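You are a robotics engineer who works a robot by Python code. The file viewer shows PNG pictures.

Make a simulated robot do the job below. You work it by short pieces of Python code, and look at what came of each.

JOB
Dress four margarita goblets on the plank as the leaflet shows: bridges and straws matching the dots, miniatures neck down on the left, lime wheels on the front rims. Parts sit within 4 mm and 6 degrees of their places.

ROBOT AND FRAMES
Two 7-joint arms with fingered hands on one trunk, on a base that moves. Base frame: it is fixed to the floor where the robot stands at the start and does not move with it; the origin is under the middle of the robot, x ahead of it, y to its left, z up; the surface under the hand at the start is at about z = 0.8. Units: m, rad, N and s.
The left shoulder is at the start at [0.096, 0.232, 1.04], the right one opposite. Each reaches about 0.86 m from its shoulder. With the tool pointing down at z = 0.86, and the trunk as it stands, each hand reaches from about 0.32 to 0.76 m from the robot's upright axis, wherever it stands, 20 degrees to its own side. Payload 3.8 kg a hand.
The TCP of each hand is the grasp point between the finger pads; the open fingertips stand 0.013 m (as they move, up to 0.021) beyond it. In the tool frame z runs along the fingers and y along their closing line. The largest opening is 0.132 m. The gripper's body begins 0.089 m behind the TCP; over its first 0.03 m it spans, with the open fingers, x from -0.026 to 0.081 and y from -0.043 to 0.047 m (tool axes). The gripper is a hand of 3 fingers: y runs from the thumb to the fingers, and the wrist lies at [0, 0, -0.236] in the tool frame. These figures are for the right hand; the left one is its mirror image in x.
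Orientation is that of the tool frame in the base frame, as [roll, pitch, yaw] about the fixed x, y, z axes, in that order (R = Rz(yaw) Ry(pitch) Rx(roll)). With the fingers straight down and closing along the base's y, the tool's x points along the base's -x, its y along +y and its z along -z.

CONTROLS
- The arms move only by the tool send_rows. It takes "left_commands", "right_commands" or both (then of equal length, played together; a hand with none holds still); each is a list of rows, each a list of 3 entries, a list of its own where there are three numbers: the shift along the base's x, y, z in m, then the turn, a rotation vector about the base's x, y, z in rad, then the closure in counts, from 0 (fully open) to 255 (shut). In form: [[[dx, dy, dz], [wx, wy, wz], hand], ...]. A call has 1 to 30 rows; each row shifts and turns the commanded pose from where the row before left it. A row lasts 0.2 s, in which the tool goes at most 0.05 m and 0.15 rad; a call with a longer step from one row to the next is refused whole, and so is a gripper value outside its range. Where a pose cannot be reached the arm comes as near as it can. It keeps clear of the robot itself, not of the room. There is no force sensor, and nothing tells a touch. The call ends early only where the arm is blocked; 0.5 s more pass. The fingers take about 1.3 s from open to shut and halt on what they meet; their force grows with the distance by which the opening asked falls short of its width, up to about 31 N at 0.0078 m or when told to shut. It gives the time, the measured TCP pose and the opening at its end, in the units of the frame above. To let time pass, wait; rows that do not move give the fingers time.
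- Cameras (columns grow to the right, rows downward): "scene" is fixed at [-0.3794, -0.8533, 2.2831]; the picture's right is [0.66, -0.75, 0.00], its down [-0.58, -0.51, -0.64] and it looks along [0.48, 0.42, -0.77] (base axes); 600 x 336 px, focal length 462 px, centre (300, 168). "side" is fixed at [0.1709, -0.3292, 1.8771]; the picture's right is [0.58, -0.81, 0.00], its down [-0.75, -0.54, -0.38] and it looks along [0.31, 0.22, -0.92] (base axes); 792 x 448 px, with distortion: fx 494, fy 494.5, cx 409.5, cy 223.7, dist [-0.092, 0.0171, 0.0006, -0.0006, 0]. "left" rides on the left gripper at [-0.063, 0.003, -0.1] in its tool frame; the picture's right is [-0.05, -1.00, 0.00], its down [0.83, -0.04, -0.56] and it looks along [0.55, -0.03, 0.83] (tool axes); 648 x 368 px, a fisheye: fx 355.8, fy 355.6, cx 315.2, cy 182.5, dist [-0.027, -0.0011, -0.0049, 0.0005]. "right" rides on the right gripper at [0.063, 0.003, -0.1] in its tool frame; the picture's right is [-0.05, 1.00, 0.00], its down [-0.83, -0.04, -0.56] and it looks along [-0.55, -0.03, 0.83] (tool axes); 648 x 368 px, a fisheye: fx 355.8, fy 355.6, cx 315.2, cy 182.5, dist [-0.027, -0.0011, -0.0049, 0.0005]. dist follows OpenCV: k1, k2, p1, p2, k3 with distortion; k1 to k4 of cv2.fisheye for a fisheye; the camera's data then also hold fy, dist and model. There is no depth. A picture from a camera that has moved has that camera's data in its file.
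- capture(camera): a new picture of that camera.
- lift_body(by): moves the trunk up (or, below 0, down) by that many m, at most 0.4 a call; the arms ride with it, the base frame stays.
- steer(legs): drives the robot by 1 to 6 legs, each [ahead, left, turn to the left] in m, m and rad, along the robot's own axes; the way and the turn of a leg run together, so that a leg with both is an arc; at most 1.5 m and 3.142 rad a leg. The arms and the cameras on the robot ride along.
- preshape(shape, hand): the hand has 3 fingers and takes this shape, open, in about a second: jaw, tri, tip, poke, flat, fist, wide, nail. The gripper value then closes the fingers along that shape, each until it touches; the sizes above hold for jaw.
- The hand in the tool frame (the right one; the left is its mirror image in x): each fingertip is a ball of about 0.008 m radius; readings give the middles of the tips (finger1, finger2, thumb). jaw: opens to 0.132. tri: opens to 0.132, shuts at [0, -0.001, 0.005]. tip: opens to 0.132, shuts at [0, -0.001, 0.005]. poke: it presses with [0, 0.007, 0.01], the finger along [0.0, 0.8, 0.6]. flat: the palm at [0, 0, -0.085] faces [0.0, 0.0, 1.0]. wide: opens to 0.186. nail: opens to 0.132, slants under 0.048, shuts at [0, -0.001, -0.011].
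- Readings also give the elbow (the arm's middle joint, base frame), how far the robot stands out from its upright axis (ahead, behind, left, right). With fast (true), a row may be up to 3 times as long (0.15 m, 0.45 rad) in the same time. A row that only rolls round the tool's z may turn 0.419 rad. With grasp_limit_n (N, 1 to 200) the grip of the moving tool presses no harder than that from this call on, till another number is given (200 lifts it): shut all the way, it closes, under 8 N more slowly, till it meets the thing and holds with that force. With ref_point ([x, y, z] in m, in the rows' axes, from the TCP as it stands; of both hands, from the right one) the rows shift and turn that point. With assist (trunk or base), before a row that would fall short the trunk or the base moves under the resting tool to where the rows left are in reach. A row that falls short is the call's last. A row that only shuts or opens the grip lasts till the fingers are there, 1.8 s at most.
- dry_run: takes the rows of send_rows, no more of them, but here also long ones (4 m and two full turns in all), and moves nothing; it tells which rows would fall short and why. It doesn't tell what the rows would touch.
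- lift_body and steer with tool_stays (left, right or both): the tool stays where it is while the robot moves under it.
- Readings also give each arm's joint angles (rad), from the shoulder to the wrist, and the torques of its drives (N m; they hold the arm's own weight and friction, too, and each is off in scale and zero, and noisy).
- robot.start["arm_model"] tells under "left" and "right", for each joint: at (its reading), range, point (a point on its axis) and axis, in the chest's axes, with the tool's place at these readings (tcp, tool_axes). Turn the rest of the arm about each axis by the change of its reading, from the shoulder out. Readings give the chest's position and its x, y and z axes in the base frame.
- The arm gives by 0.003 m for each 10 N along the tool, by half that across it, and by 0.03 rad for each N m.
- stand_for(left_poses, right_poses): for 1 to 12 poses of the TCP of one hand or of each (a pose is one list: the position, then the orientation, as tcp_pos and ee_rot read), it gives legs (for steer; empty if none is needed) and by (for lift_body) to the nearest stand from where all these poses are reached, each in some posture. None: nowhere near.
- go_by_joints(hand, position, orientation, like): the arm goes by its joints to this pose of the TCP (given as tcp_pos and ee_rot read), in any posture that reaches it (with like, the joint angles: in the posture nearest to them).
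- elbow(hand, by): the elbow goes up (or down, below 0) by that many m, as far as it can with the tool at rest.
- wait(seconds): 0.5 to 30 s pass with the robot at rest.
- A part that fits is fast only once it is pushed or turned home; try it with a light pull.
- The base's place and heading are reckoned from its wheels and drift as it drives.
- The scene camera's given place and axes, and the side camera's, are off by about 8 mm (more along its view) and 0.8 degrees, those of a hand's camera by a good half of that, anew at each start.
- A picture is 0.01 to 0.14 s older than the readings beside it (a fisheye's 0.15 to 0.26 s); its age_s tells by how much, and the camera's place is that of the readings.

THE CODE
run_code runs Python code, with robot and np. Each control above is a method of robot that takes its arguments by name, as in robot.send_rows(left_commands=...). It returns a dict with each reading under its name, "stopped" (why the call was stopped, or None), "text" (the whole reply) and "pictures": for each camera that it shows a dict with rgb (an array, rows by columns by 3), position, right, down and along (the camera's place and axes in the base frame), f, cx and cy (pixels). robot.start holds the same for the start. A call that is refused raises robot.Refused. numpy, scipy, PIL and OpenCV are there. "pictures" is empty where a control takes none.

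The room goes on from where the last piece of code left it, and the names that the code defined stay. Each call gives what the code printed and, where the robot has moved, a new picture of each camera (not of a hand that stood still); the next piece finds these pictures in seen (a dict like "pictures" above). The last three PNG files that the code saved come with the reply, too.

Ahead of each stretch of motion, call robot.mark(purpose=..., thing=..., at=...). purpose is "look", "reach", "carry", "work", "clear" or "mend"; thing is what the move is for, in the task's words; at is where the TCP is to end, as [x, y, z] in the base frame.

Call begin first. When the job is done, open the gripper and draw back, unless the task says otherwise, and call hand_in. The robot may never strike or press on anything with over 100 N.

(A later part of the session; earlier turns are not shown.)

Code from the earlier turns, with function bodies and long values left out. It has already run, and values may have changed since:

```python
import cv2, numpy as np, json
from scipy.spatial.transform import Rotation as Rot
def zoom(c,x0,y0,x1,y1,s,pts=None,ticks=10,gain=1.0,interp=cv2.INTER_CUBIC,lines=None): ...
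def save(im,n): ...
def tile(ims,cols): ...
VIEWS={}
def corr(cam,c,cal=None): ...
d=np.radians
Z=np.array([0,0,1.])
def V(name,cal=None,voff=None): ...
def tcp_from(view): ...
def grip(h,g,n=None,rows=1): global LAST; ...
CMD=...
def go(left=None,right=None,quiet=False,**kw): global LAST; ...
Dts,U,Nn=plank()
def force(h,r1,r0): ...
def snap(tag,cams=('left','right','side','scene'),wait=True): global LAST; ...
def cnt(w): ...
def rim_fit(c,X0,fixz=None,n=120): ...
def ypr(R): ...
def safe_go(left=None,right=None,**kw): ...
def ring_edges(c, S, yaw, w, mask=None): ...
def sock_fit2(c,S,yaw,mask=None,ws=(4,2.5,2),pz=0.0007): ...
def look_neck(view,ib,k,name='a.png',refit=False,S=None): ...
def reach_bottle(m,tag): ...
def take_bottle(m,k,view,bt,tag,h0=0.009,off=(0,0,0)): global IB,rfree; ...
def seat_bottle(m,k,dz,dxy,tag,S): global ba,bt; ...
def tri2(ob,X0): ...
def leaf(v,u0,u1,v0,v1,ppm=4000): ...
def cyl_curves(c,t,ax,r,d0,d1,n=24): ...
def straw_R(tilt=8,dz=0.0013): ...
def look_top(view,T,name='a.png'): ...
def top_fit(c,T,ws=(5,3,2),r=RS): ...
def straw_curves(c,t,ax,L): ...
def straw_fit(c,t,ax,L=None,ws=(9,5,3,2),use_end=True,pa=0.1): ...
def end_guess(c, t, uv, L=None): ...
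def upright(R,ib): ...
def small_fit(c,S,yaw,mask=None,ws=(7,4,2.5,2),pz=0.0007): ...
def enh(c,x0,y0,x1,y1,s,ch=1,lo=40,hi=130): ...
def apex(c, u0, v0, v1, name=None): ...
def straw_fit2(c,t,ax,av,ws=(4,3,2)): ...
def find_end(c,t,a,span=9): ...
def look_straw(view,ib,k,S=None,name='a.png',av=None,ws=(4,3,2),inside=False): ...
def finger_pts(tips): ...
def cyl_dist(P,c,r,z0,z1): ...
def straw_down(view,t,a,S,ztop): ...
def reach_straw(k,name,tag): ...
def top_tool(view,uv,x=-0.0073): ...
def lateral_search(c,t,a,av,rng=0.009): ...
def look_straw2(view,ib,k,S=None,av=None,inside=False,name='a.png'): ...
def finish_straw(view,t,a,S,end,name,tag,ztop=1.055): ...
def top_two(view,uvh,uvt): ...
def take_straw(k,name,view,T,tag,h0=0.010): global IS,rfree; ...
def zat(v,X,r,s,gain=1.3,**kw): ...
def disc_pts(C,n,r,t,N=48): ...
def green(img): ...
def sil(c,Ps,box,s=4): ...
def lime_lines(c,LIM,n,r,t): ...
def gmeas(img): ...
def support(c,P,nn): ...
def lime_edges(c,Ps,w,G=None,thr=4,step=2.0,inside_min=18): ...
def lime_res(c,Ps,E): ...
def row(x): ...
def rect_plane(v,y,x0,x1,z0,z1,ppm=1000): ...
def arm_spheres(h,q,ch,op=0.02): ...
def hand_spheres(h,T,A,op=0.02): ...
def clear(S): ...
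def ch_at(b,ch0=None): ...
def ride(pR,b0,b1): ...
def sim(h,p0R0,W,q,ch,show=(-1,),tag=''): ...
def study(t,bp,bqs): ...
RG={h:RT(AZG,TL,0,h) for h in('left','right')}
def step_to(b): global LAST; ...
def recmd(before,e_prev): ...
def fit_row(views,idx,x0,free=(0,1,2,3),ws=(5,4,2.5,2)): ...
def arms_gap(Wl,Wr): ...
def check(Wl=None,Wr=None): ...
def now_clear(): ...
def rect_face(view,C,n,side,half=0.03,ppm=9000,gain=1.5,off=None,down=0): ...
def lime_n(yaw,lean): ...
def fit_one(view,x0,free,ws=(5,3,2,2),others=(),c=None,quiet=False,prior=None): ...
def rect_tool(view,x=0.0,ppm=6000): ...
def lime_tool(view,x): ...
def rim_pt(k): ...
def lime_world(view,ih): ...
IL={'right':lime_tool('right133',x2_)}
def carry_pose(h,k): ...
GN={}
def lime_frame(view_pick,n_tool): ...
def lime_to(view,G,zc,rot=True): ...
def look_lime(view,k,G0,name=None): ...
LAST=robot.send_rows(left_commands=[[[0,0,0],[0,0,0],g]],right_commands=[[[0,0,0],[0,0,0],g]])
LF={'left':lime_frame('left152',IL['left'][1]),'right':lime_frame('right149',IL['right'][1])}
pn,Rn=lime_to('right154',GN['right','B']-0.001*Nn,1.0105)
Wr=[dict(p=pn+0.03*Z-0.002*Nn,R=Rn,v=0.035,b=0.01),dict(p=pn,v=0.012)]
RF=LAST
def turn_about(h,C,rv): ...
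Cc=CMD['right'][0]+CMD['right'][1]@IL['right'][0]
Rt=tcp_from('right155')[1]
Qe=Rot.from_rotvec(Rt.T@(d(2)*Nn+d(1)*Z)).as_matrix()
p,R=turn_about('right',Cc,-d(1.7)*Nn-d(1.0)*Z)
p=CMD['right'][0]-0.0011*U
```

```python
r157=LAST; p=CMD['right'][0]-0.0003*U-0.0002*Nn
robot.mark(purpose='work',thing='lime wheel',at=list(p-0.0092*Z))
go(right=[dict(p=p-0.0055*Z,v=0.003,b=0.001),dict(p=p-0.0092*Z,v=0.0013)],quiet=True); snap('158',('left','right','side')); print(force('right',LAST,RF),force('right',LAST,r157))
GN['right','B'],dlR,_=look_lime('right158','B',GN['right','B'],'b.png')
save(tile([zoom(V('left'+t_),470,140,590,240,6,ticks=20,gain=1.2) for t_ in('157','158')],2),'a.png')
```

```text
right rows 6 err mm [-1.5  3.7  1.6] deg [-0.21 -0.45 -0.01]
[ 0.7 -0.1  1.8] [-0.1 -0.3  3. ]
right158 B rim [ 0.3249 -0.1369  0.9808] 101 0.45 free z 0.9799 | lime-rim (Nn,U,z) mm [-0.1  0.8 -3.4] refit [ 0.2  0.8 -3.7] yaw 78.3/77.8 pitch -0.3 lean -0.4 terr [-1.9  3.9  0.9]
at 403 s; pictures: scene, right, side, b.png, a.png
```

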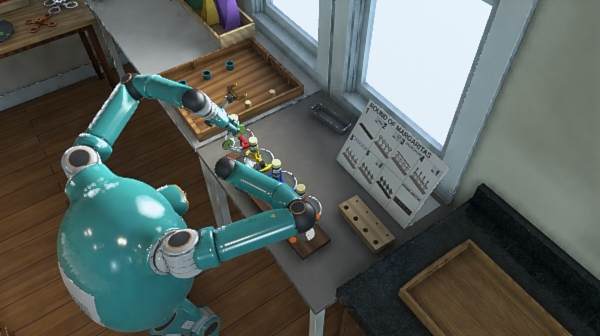

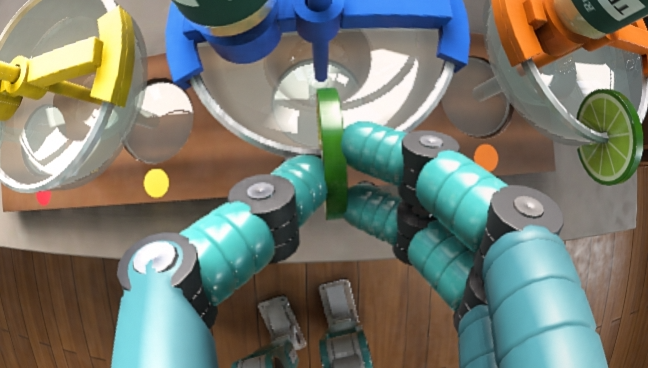

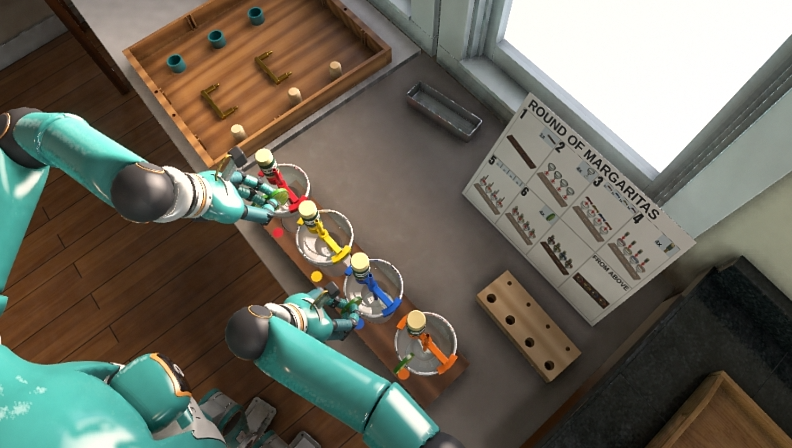

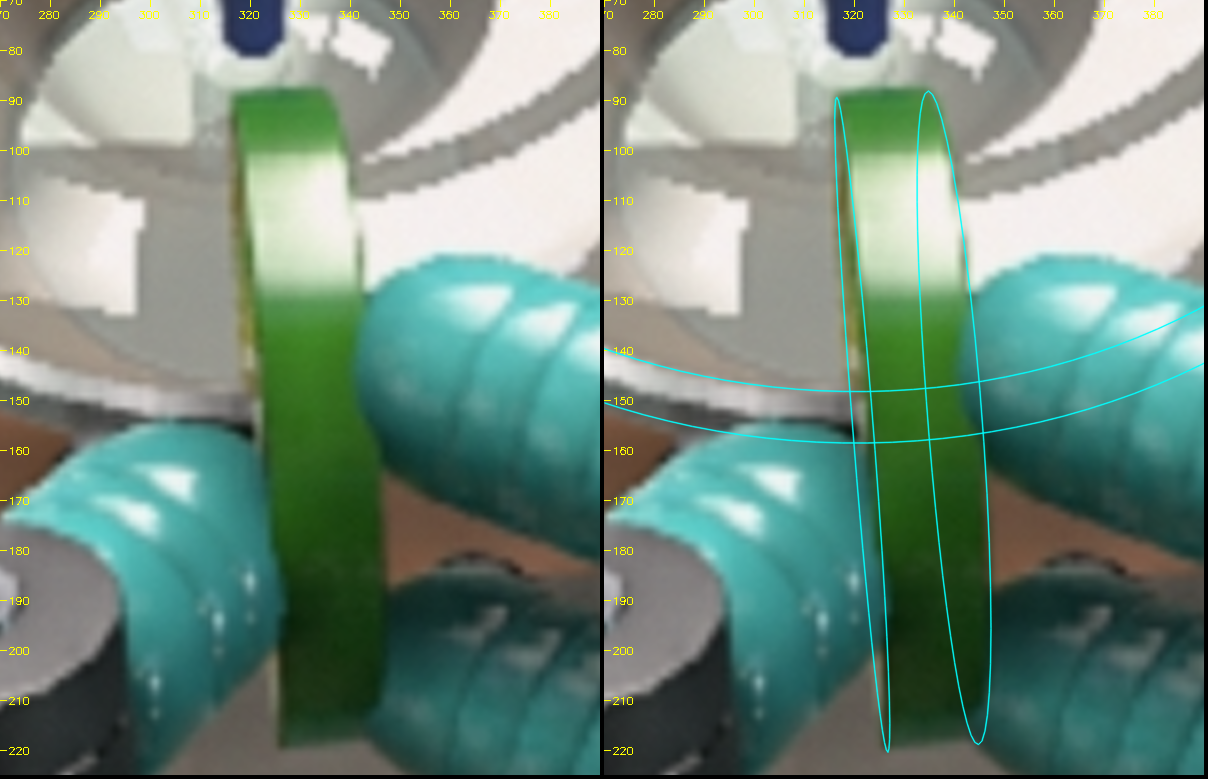

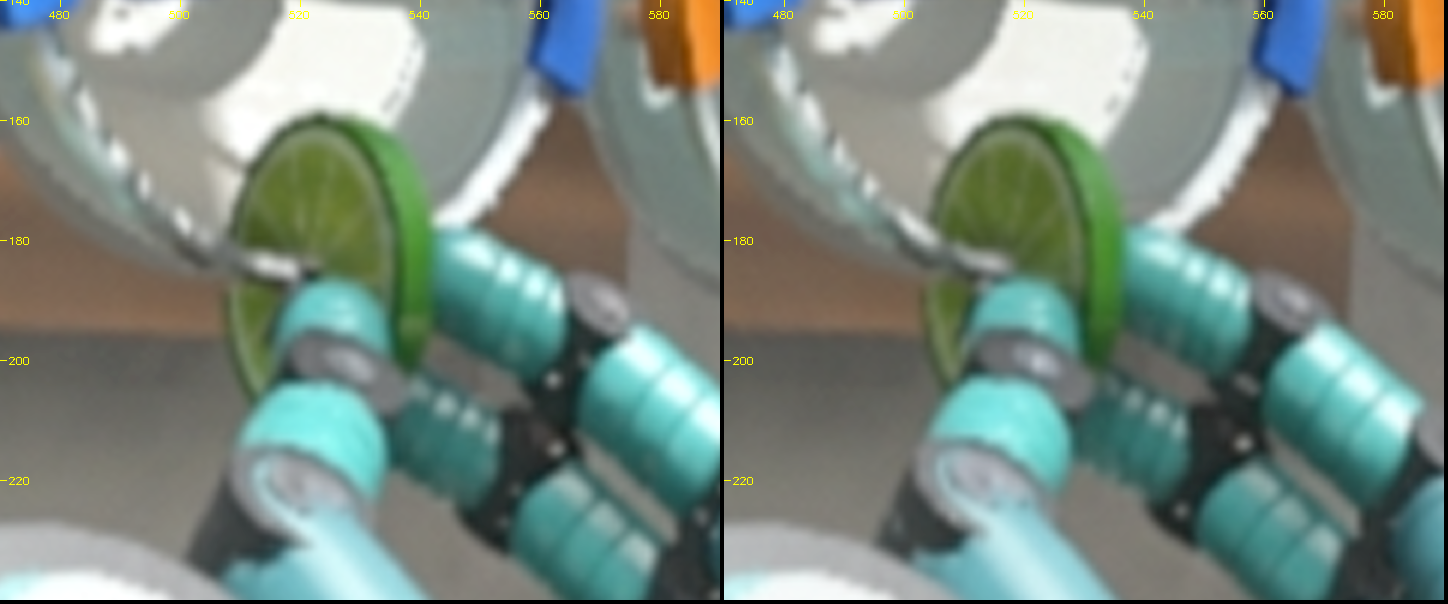

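```python
robot.mark(purpose='clear',thing='lime wheel',at=list(CMD['right'][0]-0.03*RG['right'][:,2]+0.1*Z))
grip('right',cnt(0.018)); snap('159',('left','right'))
GN['right','B'],dlR,_=look_lime('right159','B',GN['right','B'],'b.png')
c=corr(*VIEWS['left159']); GN['left','Y'],n,m=rim_fit(c,GN['left','Y'],fixz=0.9808); print(GN['left','Y'],n,m)
pn,Rn=lime_to('left159',GN['left','Y']-0.001*Nn,1.0105); print(np.round(pn,4),np.round(np.degrees(Rot.from_matrix(Rn@CMD['left'][1].T).as_rotvec()),2))
pl=CMD['left'][0]; p,R=CMD['right']; z_=R[:,2]
Wr=[dict(p=p-0.028*z_,v=0.012,b=0.006),dict(p=p-0.035*z_+0.03*Z-0.01*U,v=0.03,b=0.015),dict(p=p-0.04*z_+0.10*Z-0.05*U,v=0.03)]
Wl=[dict(p=pl-0.004*Z,v=0.0015,b=0.002),dict(p=pn+0.035*Z-0.002*Nn+0.002*U,R=Rn,v=0.035,b=0.012),dict(p=pn,v=0.012)]
check(Wl,Wr)
```

```text
t 403.8 stopped None chest [-0.1802, 0.0188, 1.1779] base [-0.17, 0.0205, 0.023]
right [0.2643, -0.1238, 0.9912] [3.111, -0.57, -0.226] open 0.0164 tips [[0.0124, 0.0167, 0.006], [-0.012, 0.0175, 0.0064], [-0.0002, -0.018, 0.0039]] 
   q [1.597, 0.998, -1.306, 2.316, -2.068, 1.693, 0.33] tq [13.29, 4.29, 5.51, -0.04, -0.48, 0.21, 0.01] elb [0.1455, -0.386, 1.2201]
right159 B rim [ 0.3242 -0.1373  0.9808] 98 0.37 free z 0.9811 | lime-rim (Nn,U,z) mm [ 0.1  0.9 -2.7] refit [ 0.1  0.8 -2.3] yaw 78.3/78.1 pitch -0.2 lean -0.5 terr [-2.3  3.5  1.6]
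[ 0.3542 -0.001   0.9808] 131 0.3993121407528673
[0.2834 0.0134 1.0263] [0.53 0.16 0.02]
 left 8 err 0.0001 q [ 1.64  0.65 -1.16  2.04 -2.07  1.62 -0.09] elb [0.17 0.33 1.2 ] q2max 0.81 q4 1.96..2.04 q6max 1.67 {'bot': (0.041, 3), 'straw': (0.055, 7), 'gob': (0.039, 7), 'leaf': (0.449, 7)}
 right 8 err 0.0001 q [ 1.8   1.26 -1.06  2.36 -1.66  1.77  0.16] elb [ 0.09 -0.43  1.29] q2max 1.26 q4 2.32..2.38 q6max 1.77 {'bot': (0.045, 0), 'straw': (0.05, 0), 'gob': (0.009, 0), 'leaf': (0.419, 0)}
gap between arms (np.float64(0.029), 4)
every row is in reach
left fingertips at the last pose, as now bent (base frame): [[0.304, 0.022, 1.025], [0.284, 0.026, 1.013], [0.29, 0.005, 1.02]]
right fingertips at the last pose, as now bent (base frame): [[0.242, -0.187, 1.127], [0.223, -0.182, 1.114], [0.24, -0.15, 1.121]]
at 404 s; pictures: scene, right, side, b.png
```

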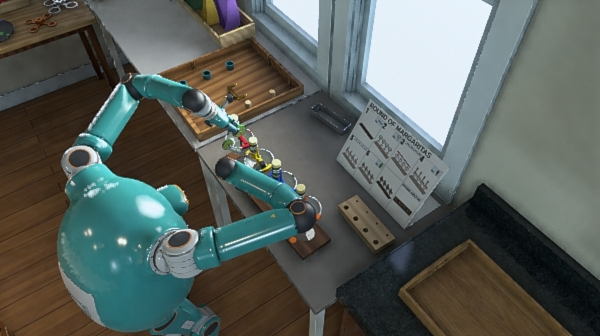

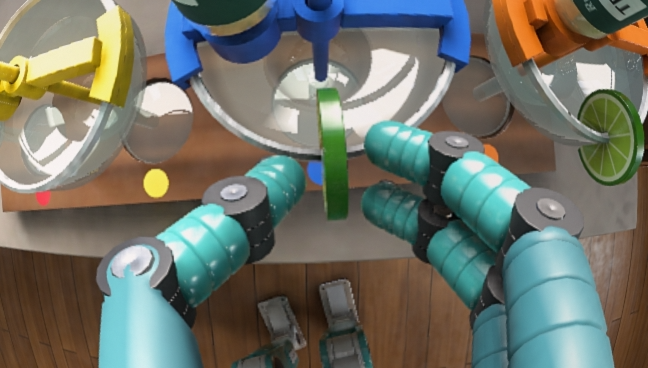

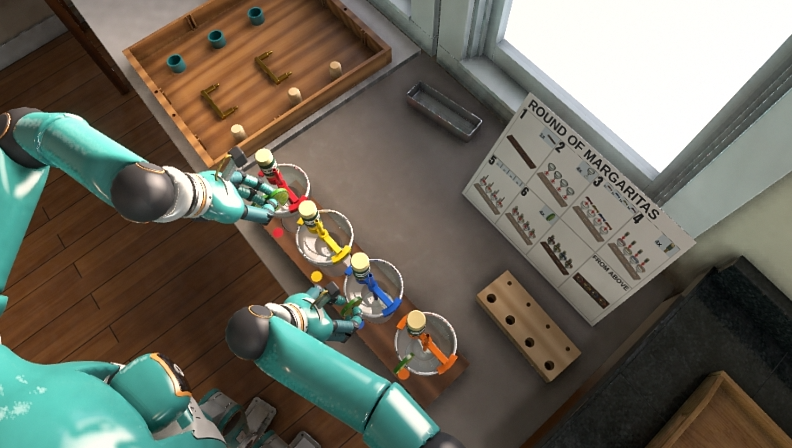

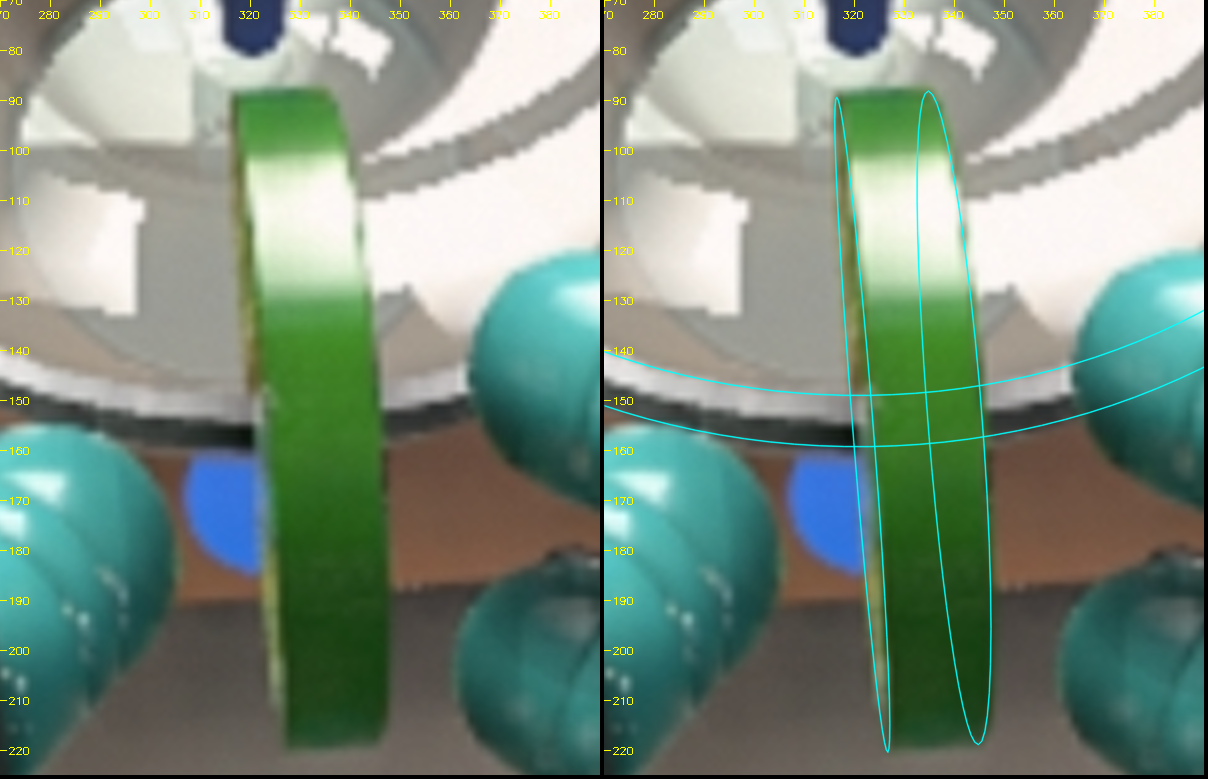

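```python
Wl=[dict(p=pl-0.016*Nn-0.004*Z,v=0.005,b=0.008),dict(p=pn+0.035*Z-0.002*Nn+0.002*U,R=Rn,v=0.035,b=0.012),dict(p=pn,v=0.012)]
check(Wl,Wr)
robot.mark(purpose='carry',thing='lime wheel',at=list(pn-0.033*Z))
safe_go(left=Wl,right=Wr); snap('160'); now_clear(); RF=LAST
GN['left','Y'],dlL,_=look_lime('left160','Y',GN['left','Y'],'b.png')
```

```text
left 9 err 0.0001 q [ 1.64  0.65 -1.16  2.04 -2.07  1.62 -0.09] elb [0.17 0.33 1.2 ] q2max 0.82 q4 1.96..2.04 q6max 1.68 {'bot': (0.043, 7), 'straw': (0.055, 8), 'gob': (0.039, 8), 'leaf': (0.449, 8)}
 right 8 err 0.0001 q [ 1.8   1.26 -1.06  2.36 -1.66  1.77  0.16] elb [ 0.09 -0.43  1.29] q2max 1.26 q4 2.32..2.38 q6max 1.77 {'bot': (0.045, 0), 'straw': (0.05, 0), 'gob': (0.009, 0), 'leaf': (0.419, 0)}
gap between arms (np.float64(0.034), 5)
every row is in reach
left fingertips at the last pose, as now bent (base frame): [[0.304, 0.022, 1.025], [0.284, 0.026, 1.013], [0.29, 0.005, 1.02]]
right fingertips at the last pose, as now bent (base frame): [[0.242, -0.187, 1.127], [0.223, -0.182, 1.114], [0.24, -0.15, 1.121]]
left rows 9 err mm [ 5.4  1.4 -2.3] deg [-0.61  0.3  -0.47]
right rows 9 err mm [-3.1  2.6  1.2] deg [-0.21 -0.45 -0.01]
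t 407.2 stopped None chest [-0.1802, 0.0188, 1.1779] base [-0.17, 0.0205, 0.023]
left [0.2888, 0.0148, 1.024] [-3.137, 0.553, 2.942] open 0.0019 tips [[-0.0123, 0.0106, 0.0042], [0.0123, 0.01, 0.0053], [0.0001, -0.0089, 0.0047]] 
   q [1.625, 0.665, -1.154, 2.028, -2.07, 1.595, -0.126] tq [13.9, 4.32, 5.59, 0.56, -0.41, -0.04, -0.18] elb [0.1709, 0.3385, 1.1977]
right [0.2328, -0.1675, 1.1257] [3.111, -0.57, -0.226] open 0.0162 tips [[0.0124, 0.0167, 0.006], [-0.012, 0.0175, 0.0064], [-0.0002, -0.018, 0.0039]] 
   q [1.785, 1.234, -1.037, 2.372, -1.658, 1.796, 0.182] tq [11.11, 2.48, 4.93, -2.1, -0.52, 0.1, 0.01] elb [0.0932, -0.4279, 1.293]
left {'bot': 0.036, 'straw': 0.05, 'gob': 0.034, 'leaf': 0.444} elb [0.1709, 0.3385, 1.1977]
right {'bot': 0.088, 'straw': 0.105, 'gob': 0.137, 'leaf': 0.499} elb [0.0932, -0.4279, 1.293]
left160 Y rim [0.3537 0.0003 0.9808] 107 0.46 free z 0.9828 | lime-rim (Nn,U,z) mm [ 1.2  2.2 28.7] refit [ 1.2  2.3 29.1] yaw 78.4/78.2 pitch 0.2 lean 0.2 terr [ 7.6  2.1 -2.7]
at 408 s; pictures: scene, right, left, side, b.png
```

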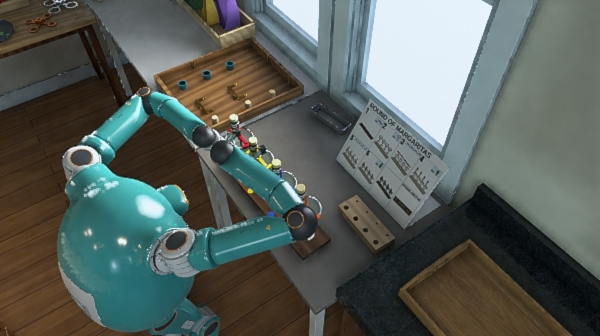

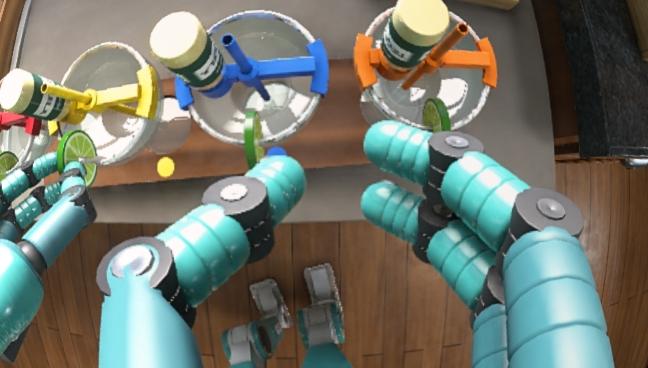

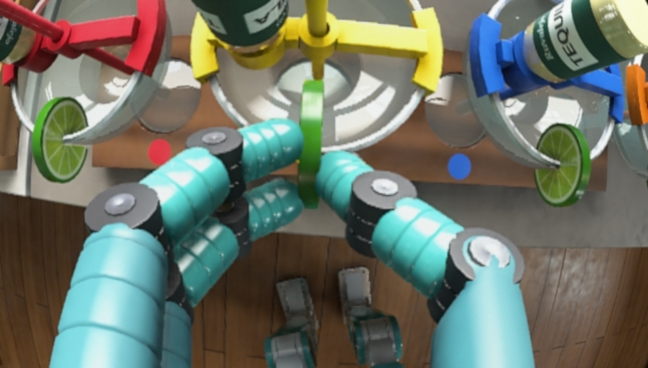

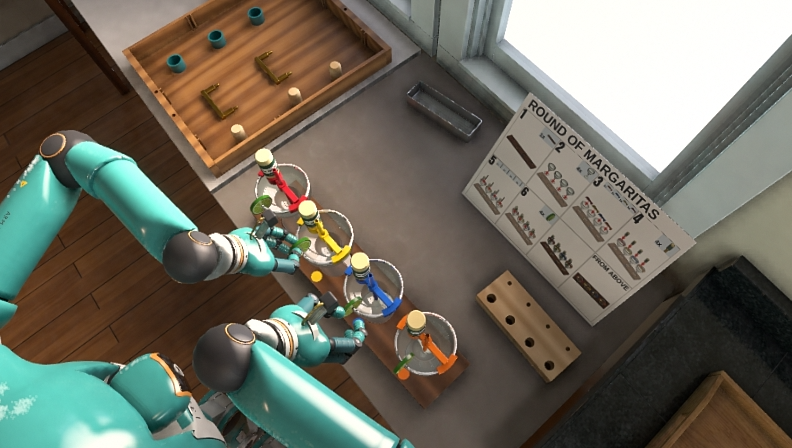

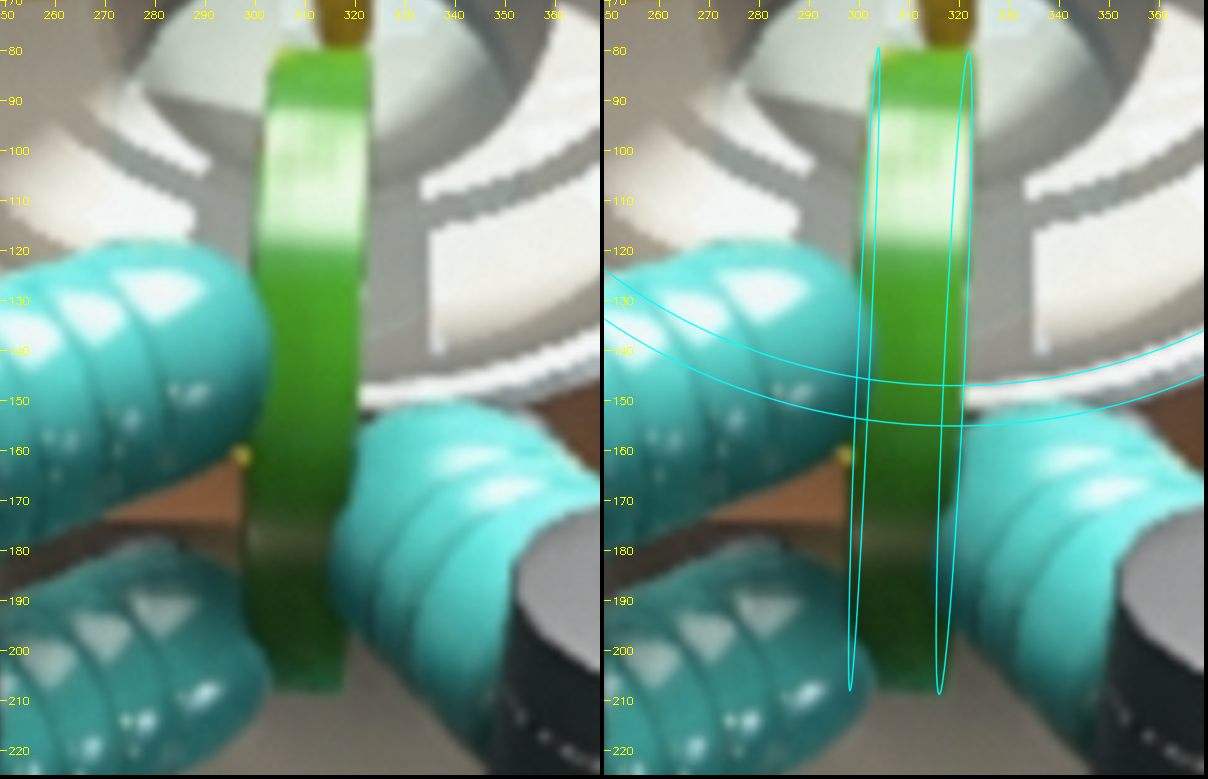

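```python
p=CMD['left'][0]-0.0009*Nn-0.0019*U
go(left=[dict(p=p-0.002*Z,v=0.002,b=0.001),dict(p=p-0.008*Z,v=0.003)],quiet=True); snap('161',('left','right')); print(force('left',LAST,RF))
GN['left','Y'],dlL,_=look_lime('left161','Y',GN['left','Y'],'b.png')
```

```text
left rows 5 err mm [ 5.4  1.8 -2.4] deg [-0.61  0.3  -0.47]
[-0.1 -0.3 -0.8]
left161 Y rim [ 0.3529 -0.0003  0.9808] 118 0.43 free z 0.9825 | lime-rim (Nn,U,z) mm [-0.7 -0.3 21.6] refit [-0.8 -0.2 21.8] yaw 78.4/78.7 pitch 0.2 lean 0.3 terr [ 5.7  1.1 -1.8]
at 410 s; pictures: scene, left, side, b.png
```

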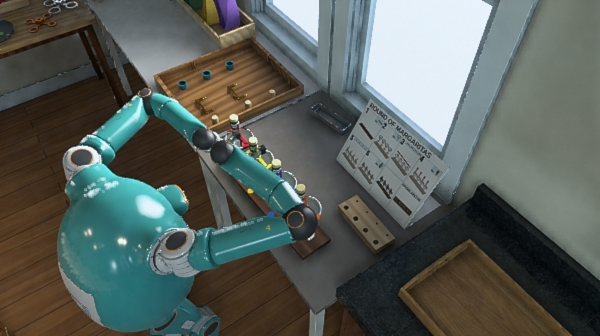

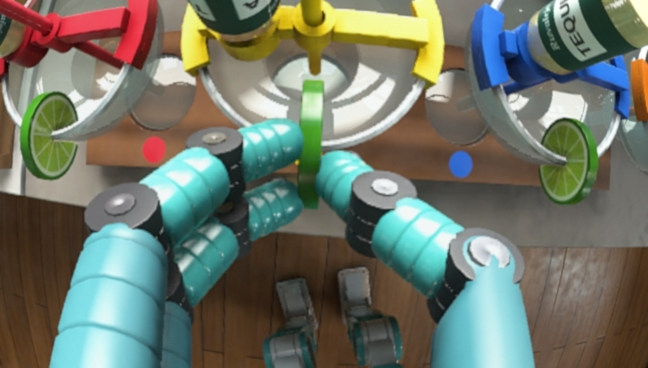

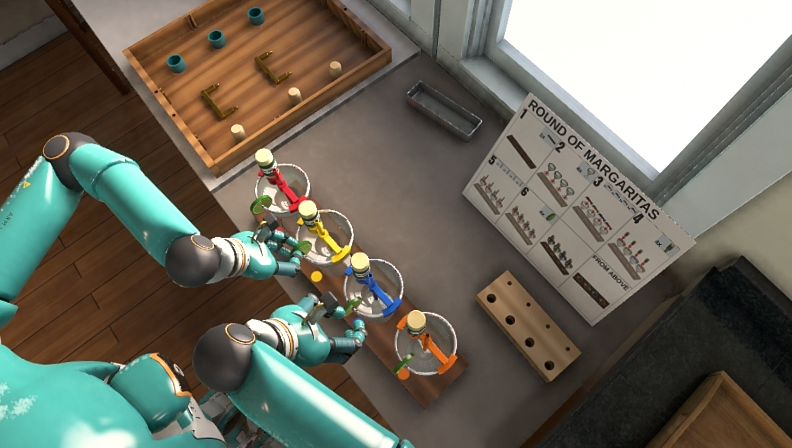

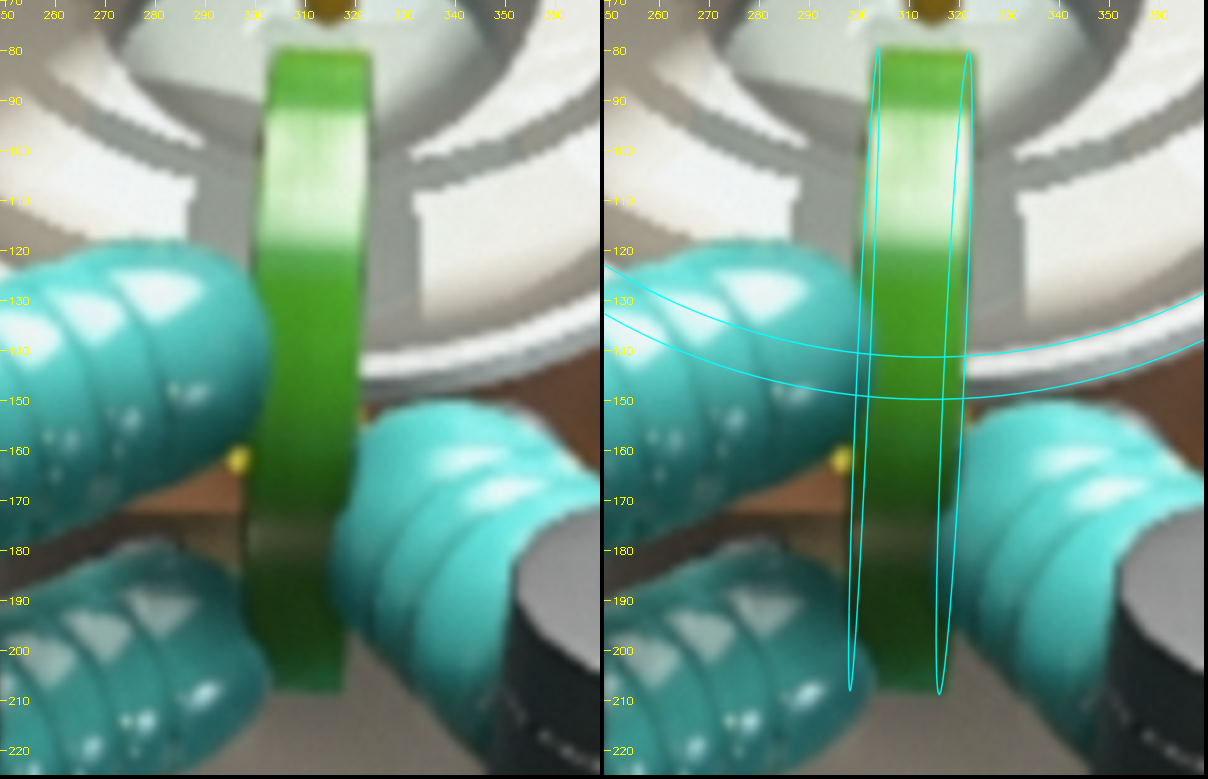

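```python
p=CMD['left'][0]+0.0007*Nn+0.0002*U
go(left=[dict(p=p-0.003*Z,v=0.002,b=0.001),dict(p=p-0.0155*Z,v=0.003)],quiet=True); snap('162',('left','right')); print(force('left',LAST,RF)); r162=LAST
GN['left','Y'],dlL,_=look_lime('left162','Y',GN['left','Y'],'b.png')
```

```text
left rows 7 err mm [ 6.2 -0.9 -3.4] deg [-0.61  0.3  -0.47]
[-0.4  0.1  0.5]
left162 Y rim [0.3534 0.0009 0.9808] 106 0.42 free z 0.9810 | lime-rim (Nn,U,z) mm [ 0.4 -1.2  4.8] refit [ 0.4 -1.1  4.7] yaw 78.5/78.9 pitch 0.2 lean 0.1 terr [ 6.3  1.2 -3.1]
at 412 s; pictures: scene, left, side, b.png
```

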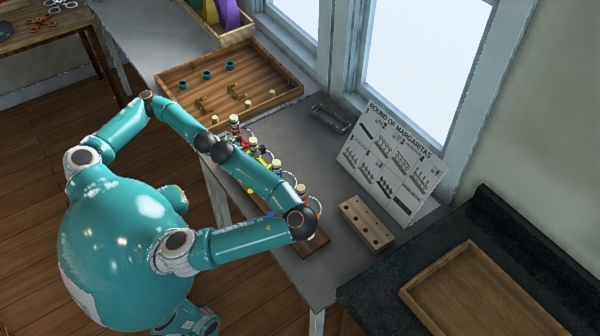

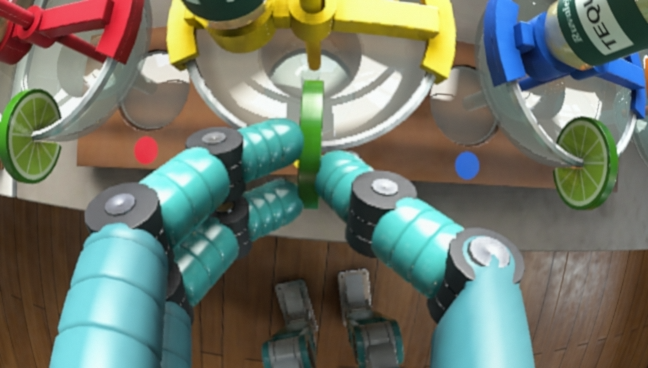

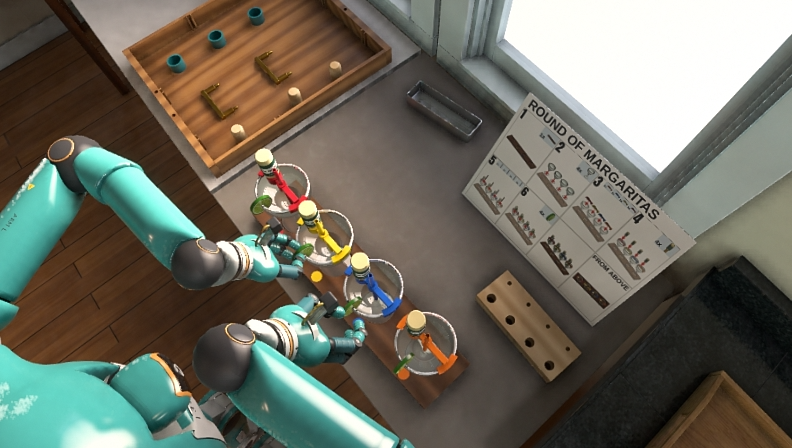

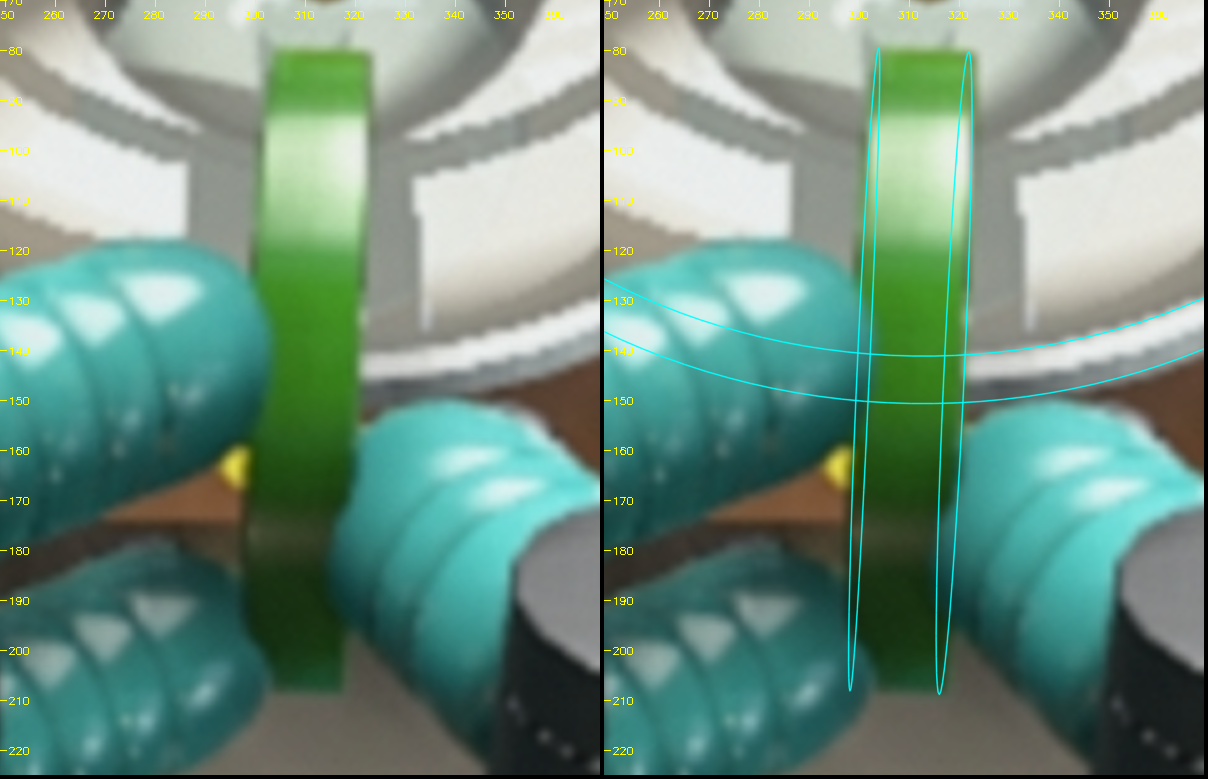

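```python
p=CMD['left'][0]-0.0002*Nn+0.0008*U
robot.mark(purpose='work',thing='lime wheel',at=list(p-0.0075*Z))
go(left=[dict(p=p-0.004*Z,v=0.002,b=0.001),dict(p=p-0.0075*Z,v=0.0013)],quiet=True); snap('163',('left','right')); print(force('left',LAST,RF),force('left',LAST,r162))
GN['left','Y'],dlL,_=look_lime('left163','Y',GN['left','Y'],'b.png')
```

```text
left rows 6 err mm [ 6.6  1.5 -3.2] deg [-0.61  0.3  -0.47]
[-0.4 -0.   1.4] [ 0.  -0.1  1. ]
left163 Y rim [ 0.3529 -0.0012  0.9823] 106 0.46 free z 0.9824 | lime-rim (Nn,U,z) mm [-0.3  1.2 -2.8] refit [-0.6  1.1 -2.4] yaw 78.5/78.0 pitch 0.1 lean 0.2 terr [ 5.7  0.7 -1.7]
at 414 s; pictures: scene, left, side, b.png
```

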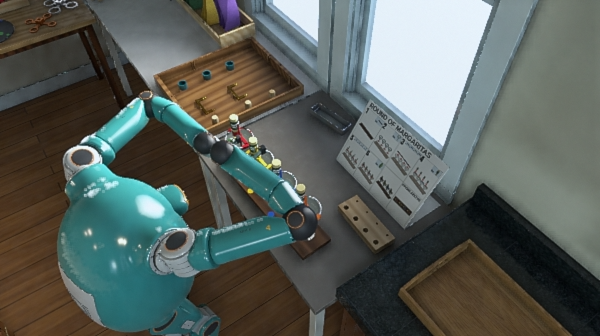

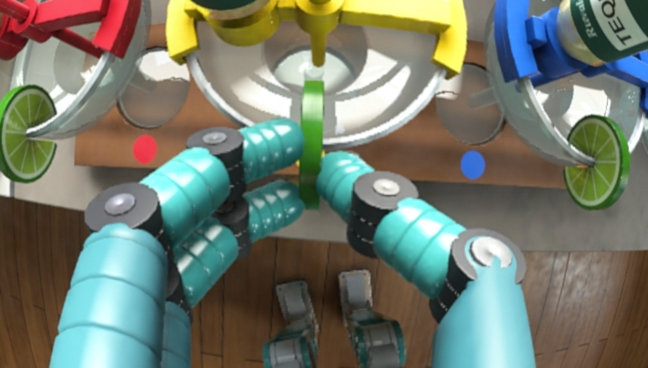

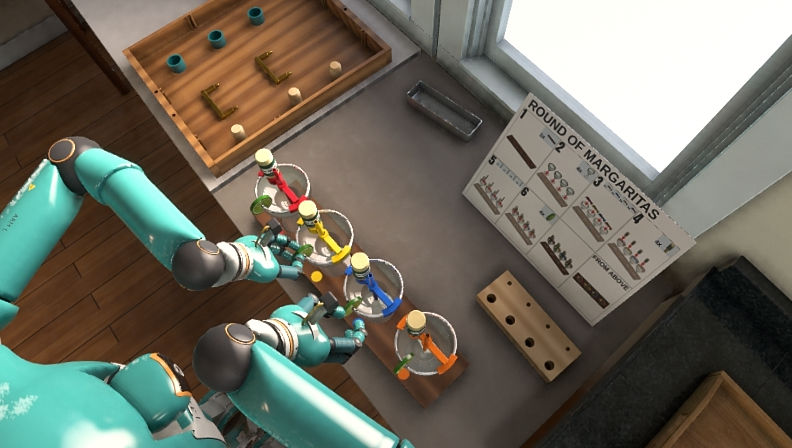

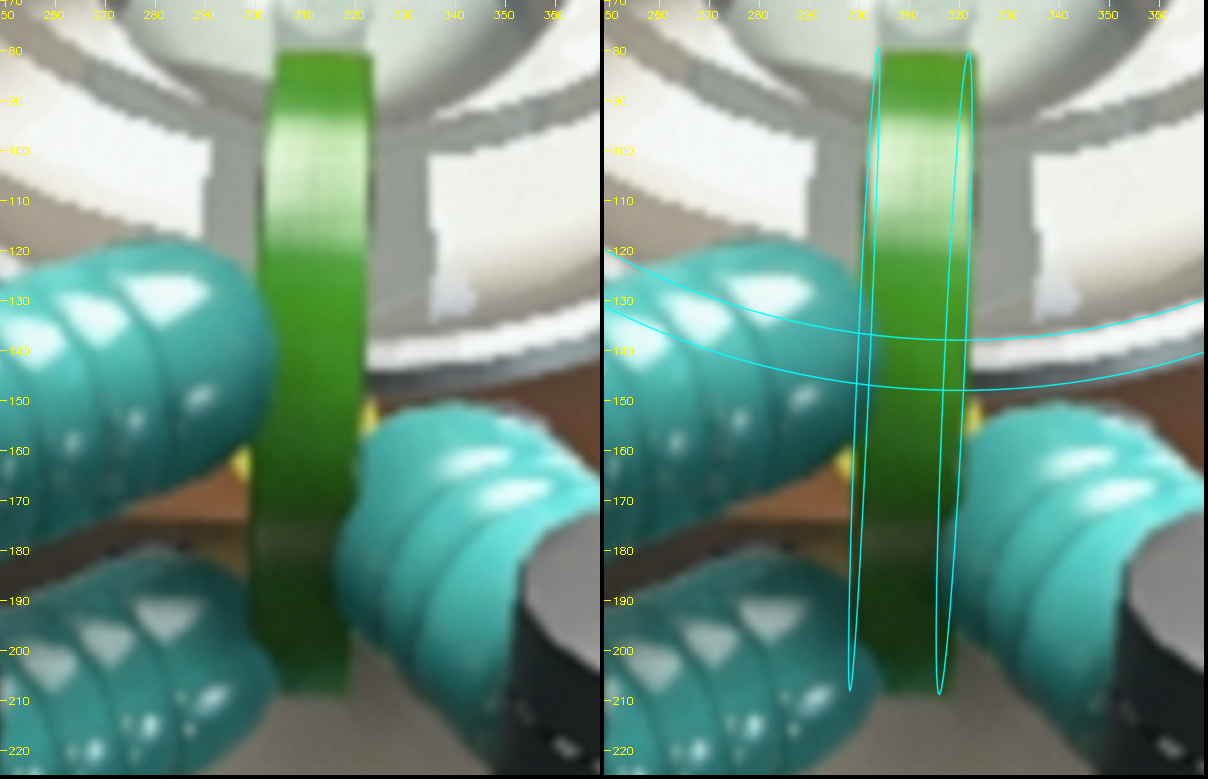

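```python
robot.mark(purpose='clear',thing='lime wheel',at=list(CMD['left'][0]-0.03*RG['left'][:,2]+0.1*Z))
grip('left',cnt(0.018)); snap('164')
GN['left','Y'],dlL,_=look_lime('left164','Y',GN['left','Y'],'b.png')
save(zoom(V('right164'),0,20,330,200,5.5,ticks=20,gain=1.2),'a.png')
```

```text
t 414.8 stopped None chest [-0.1802, 0.0188, 1.1779] base [-0.17, 0.0205, 0.023]
left [0.2894, 0.0141, 0.9921] [-3.137, 0.553, 2.942] open 0.0172 tips [[-0.0126, 0.0172, 0.0049], [0.0117, 0.0175, 0.0051], [-0.0008, -0.0177, 0.0041]] 
   q [1.576, 0.651, -1.199, 2.037, -2.14, 1.567, -0.103] tq [13.96, 3.41, 5.67, 1.33, -0.36, 0.04, -0.14] elb [0.1709, 0.338, 1.1791]
left164 Y rim [ 0.353  -0.0012  0.9823] 102 0.45 free z 0.9829 | lime-rim (Nn,U,z) mm [-0.3  1.2 -2.8] refit [-0.3  0.7 -2.2] yaw 78.5/78.2 pitch 0.1 lean 0.2 terr [ 5.8  0.7 -1.7]
at 415 s; pictures: scene, left, side, b.png, a.png
```

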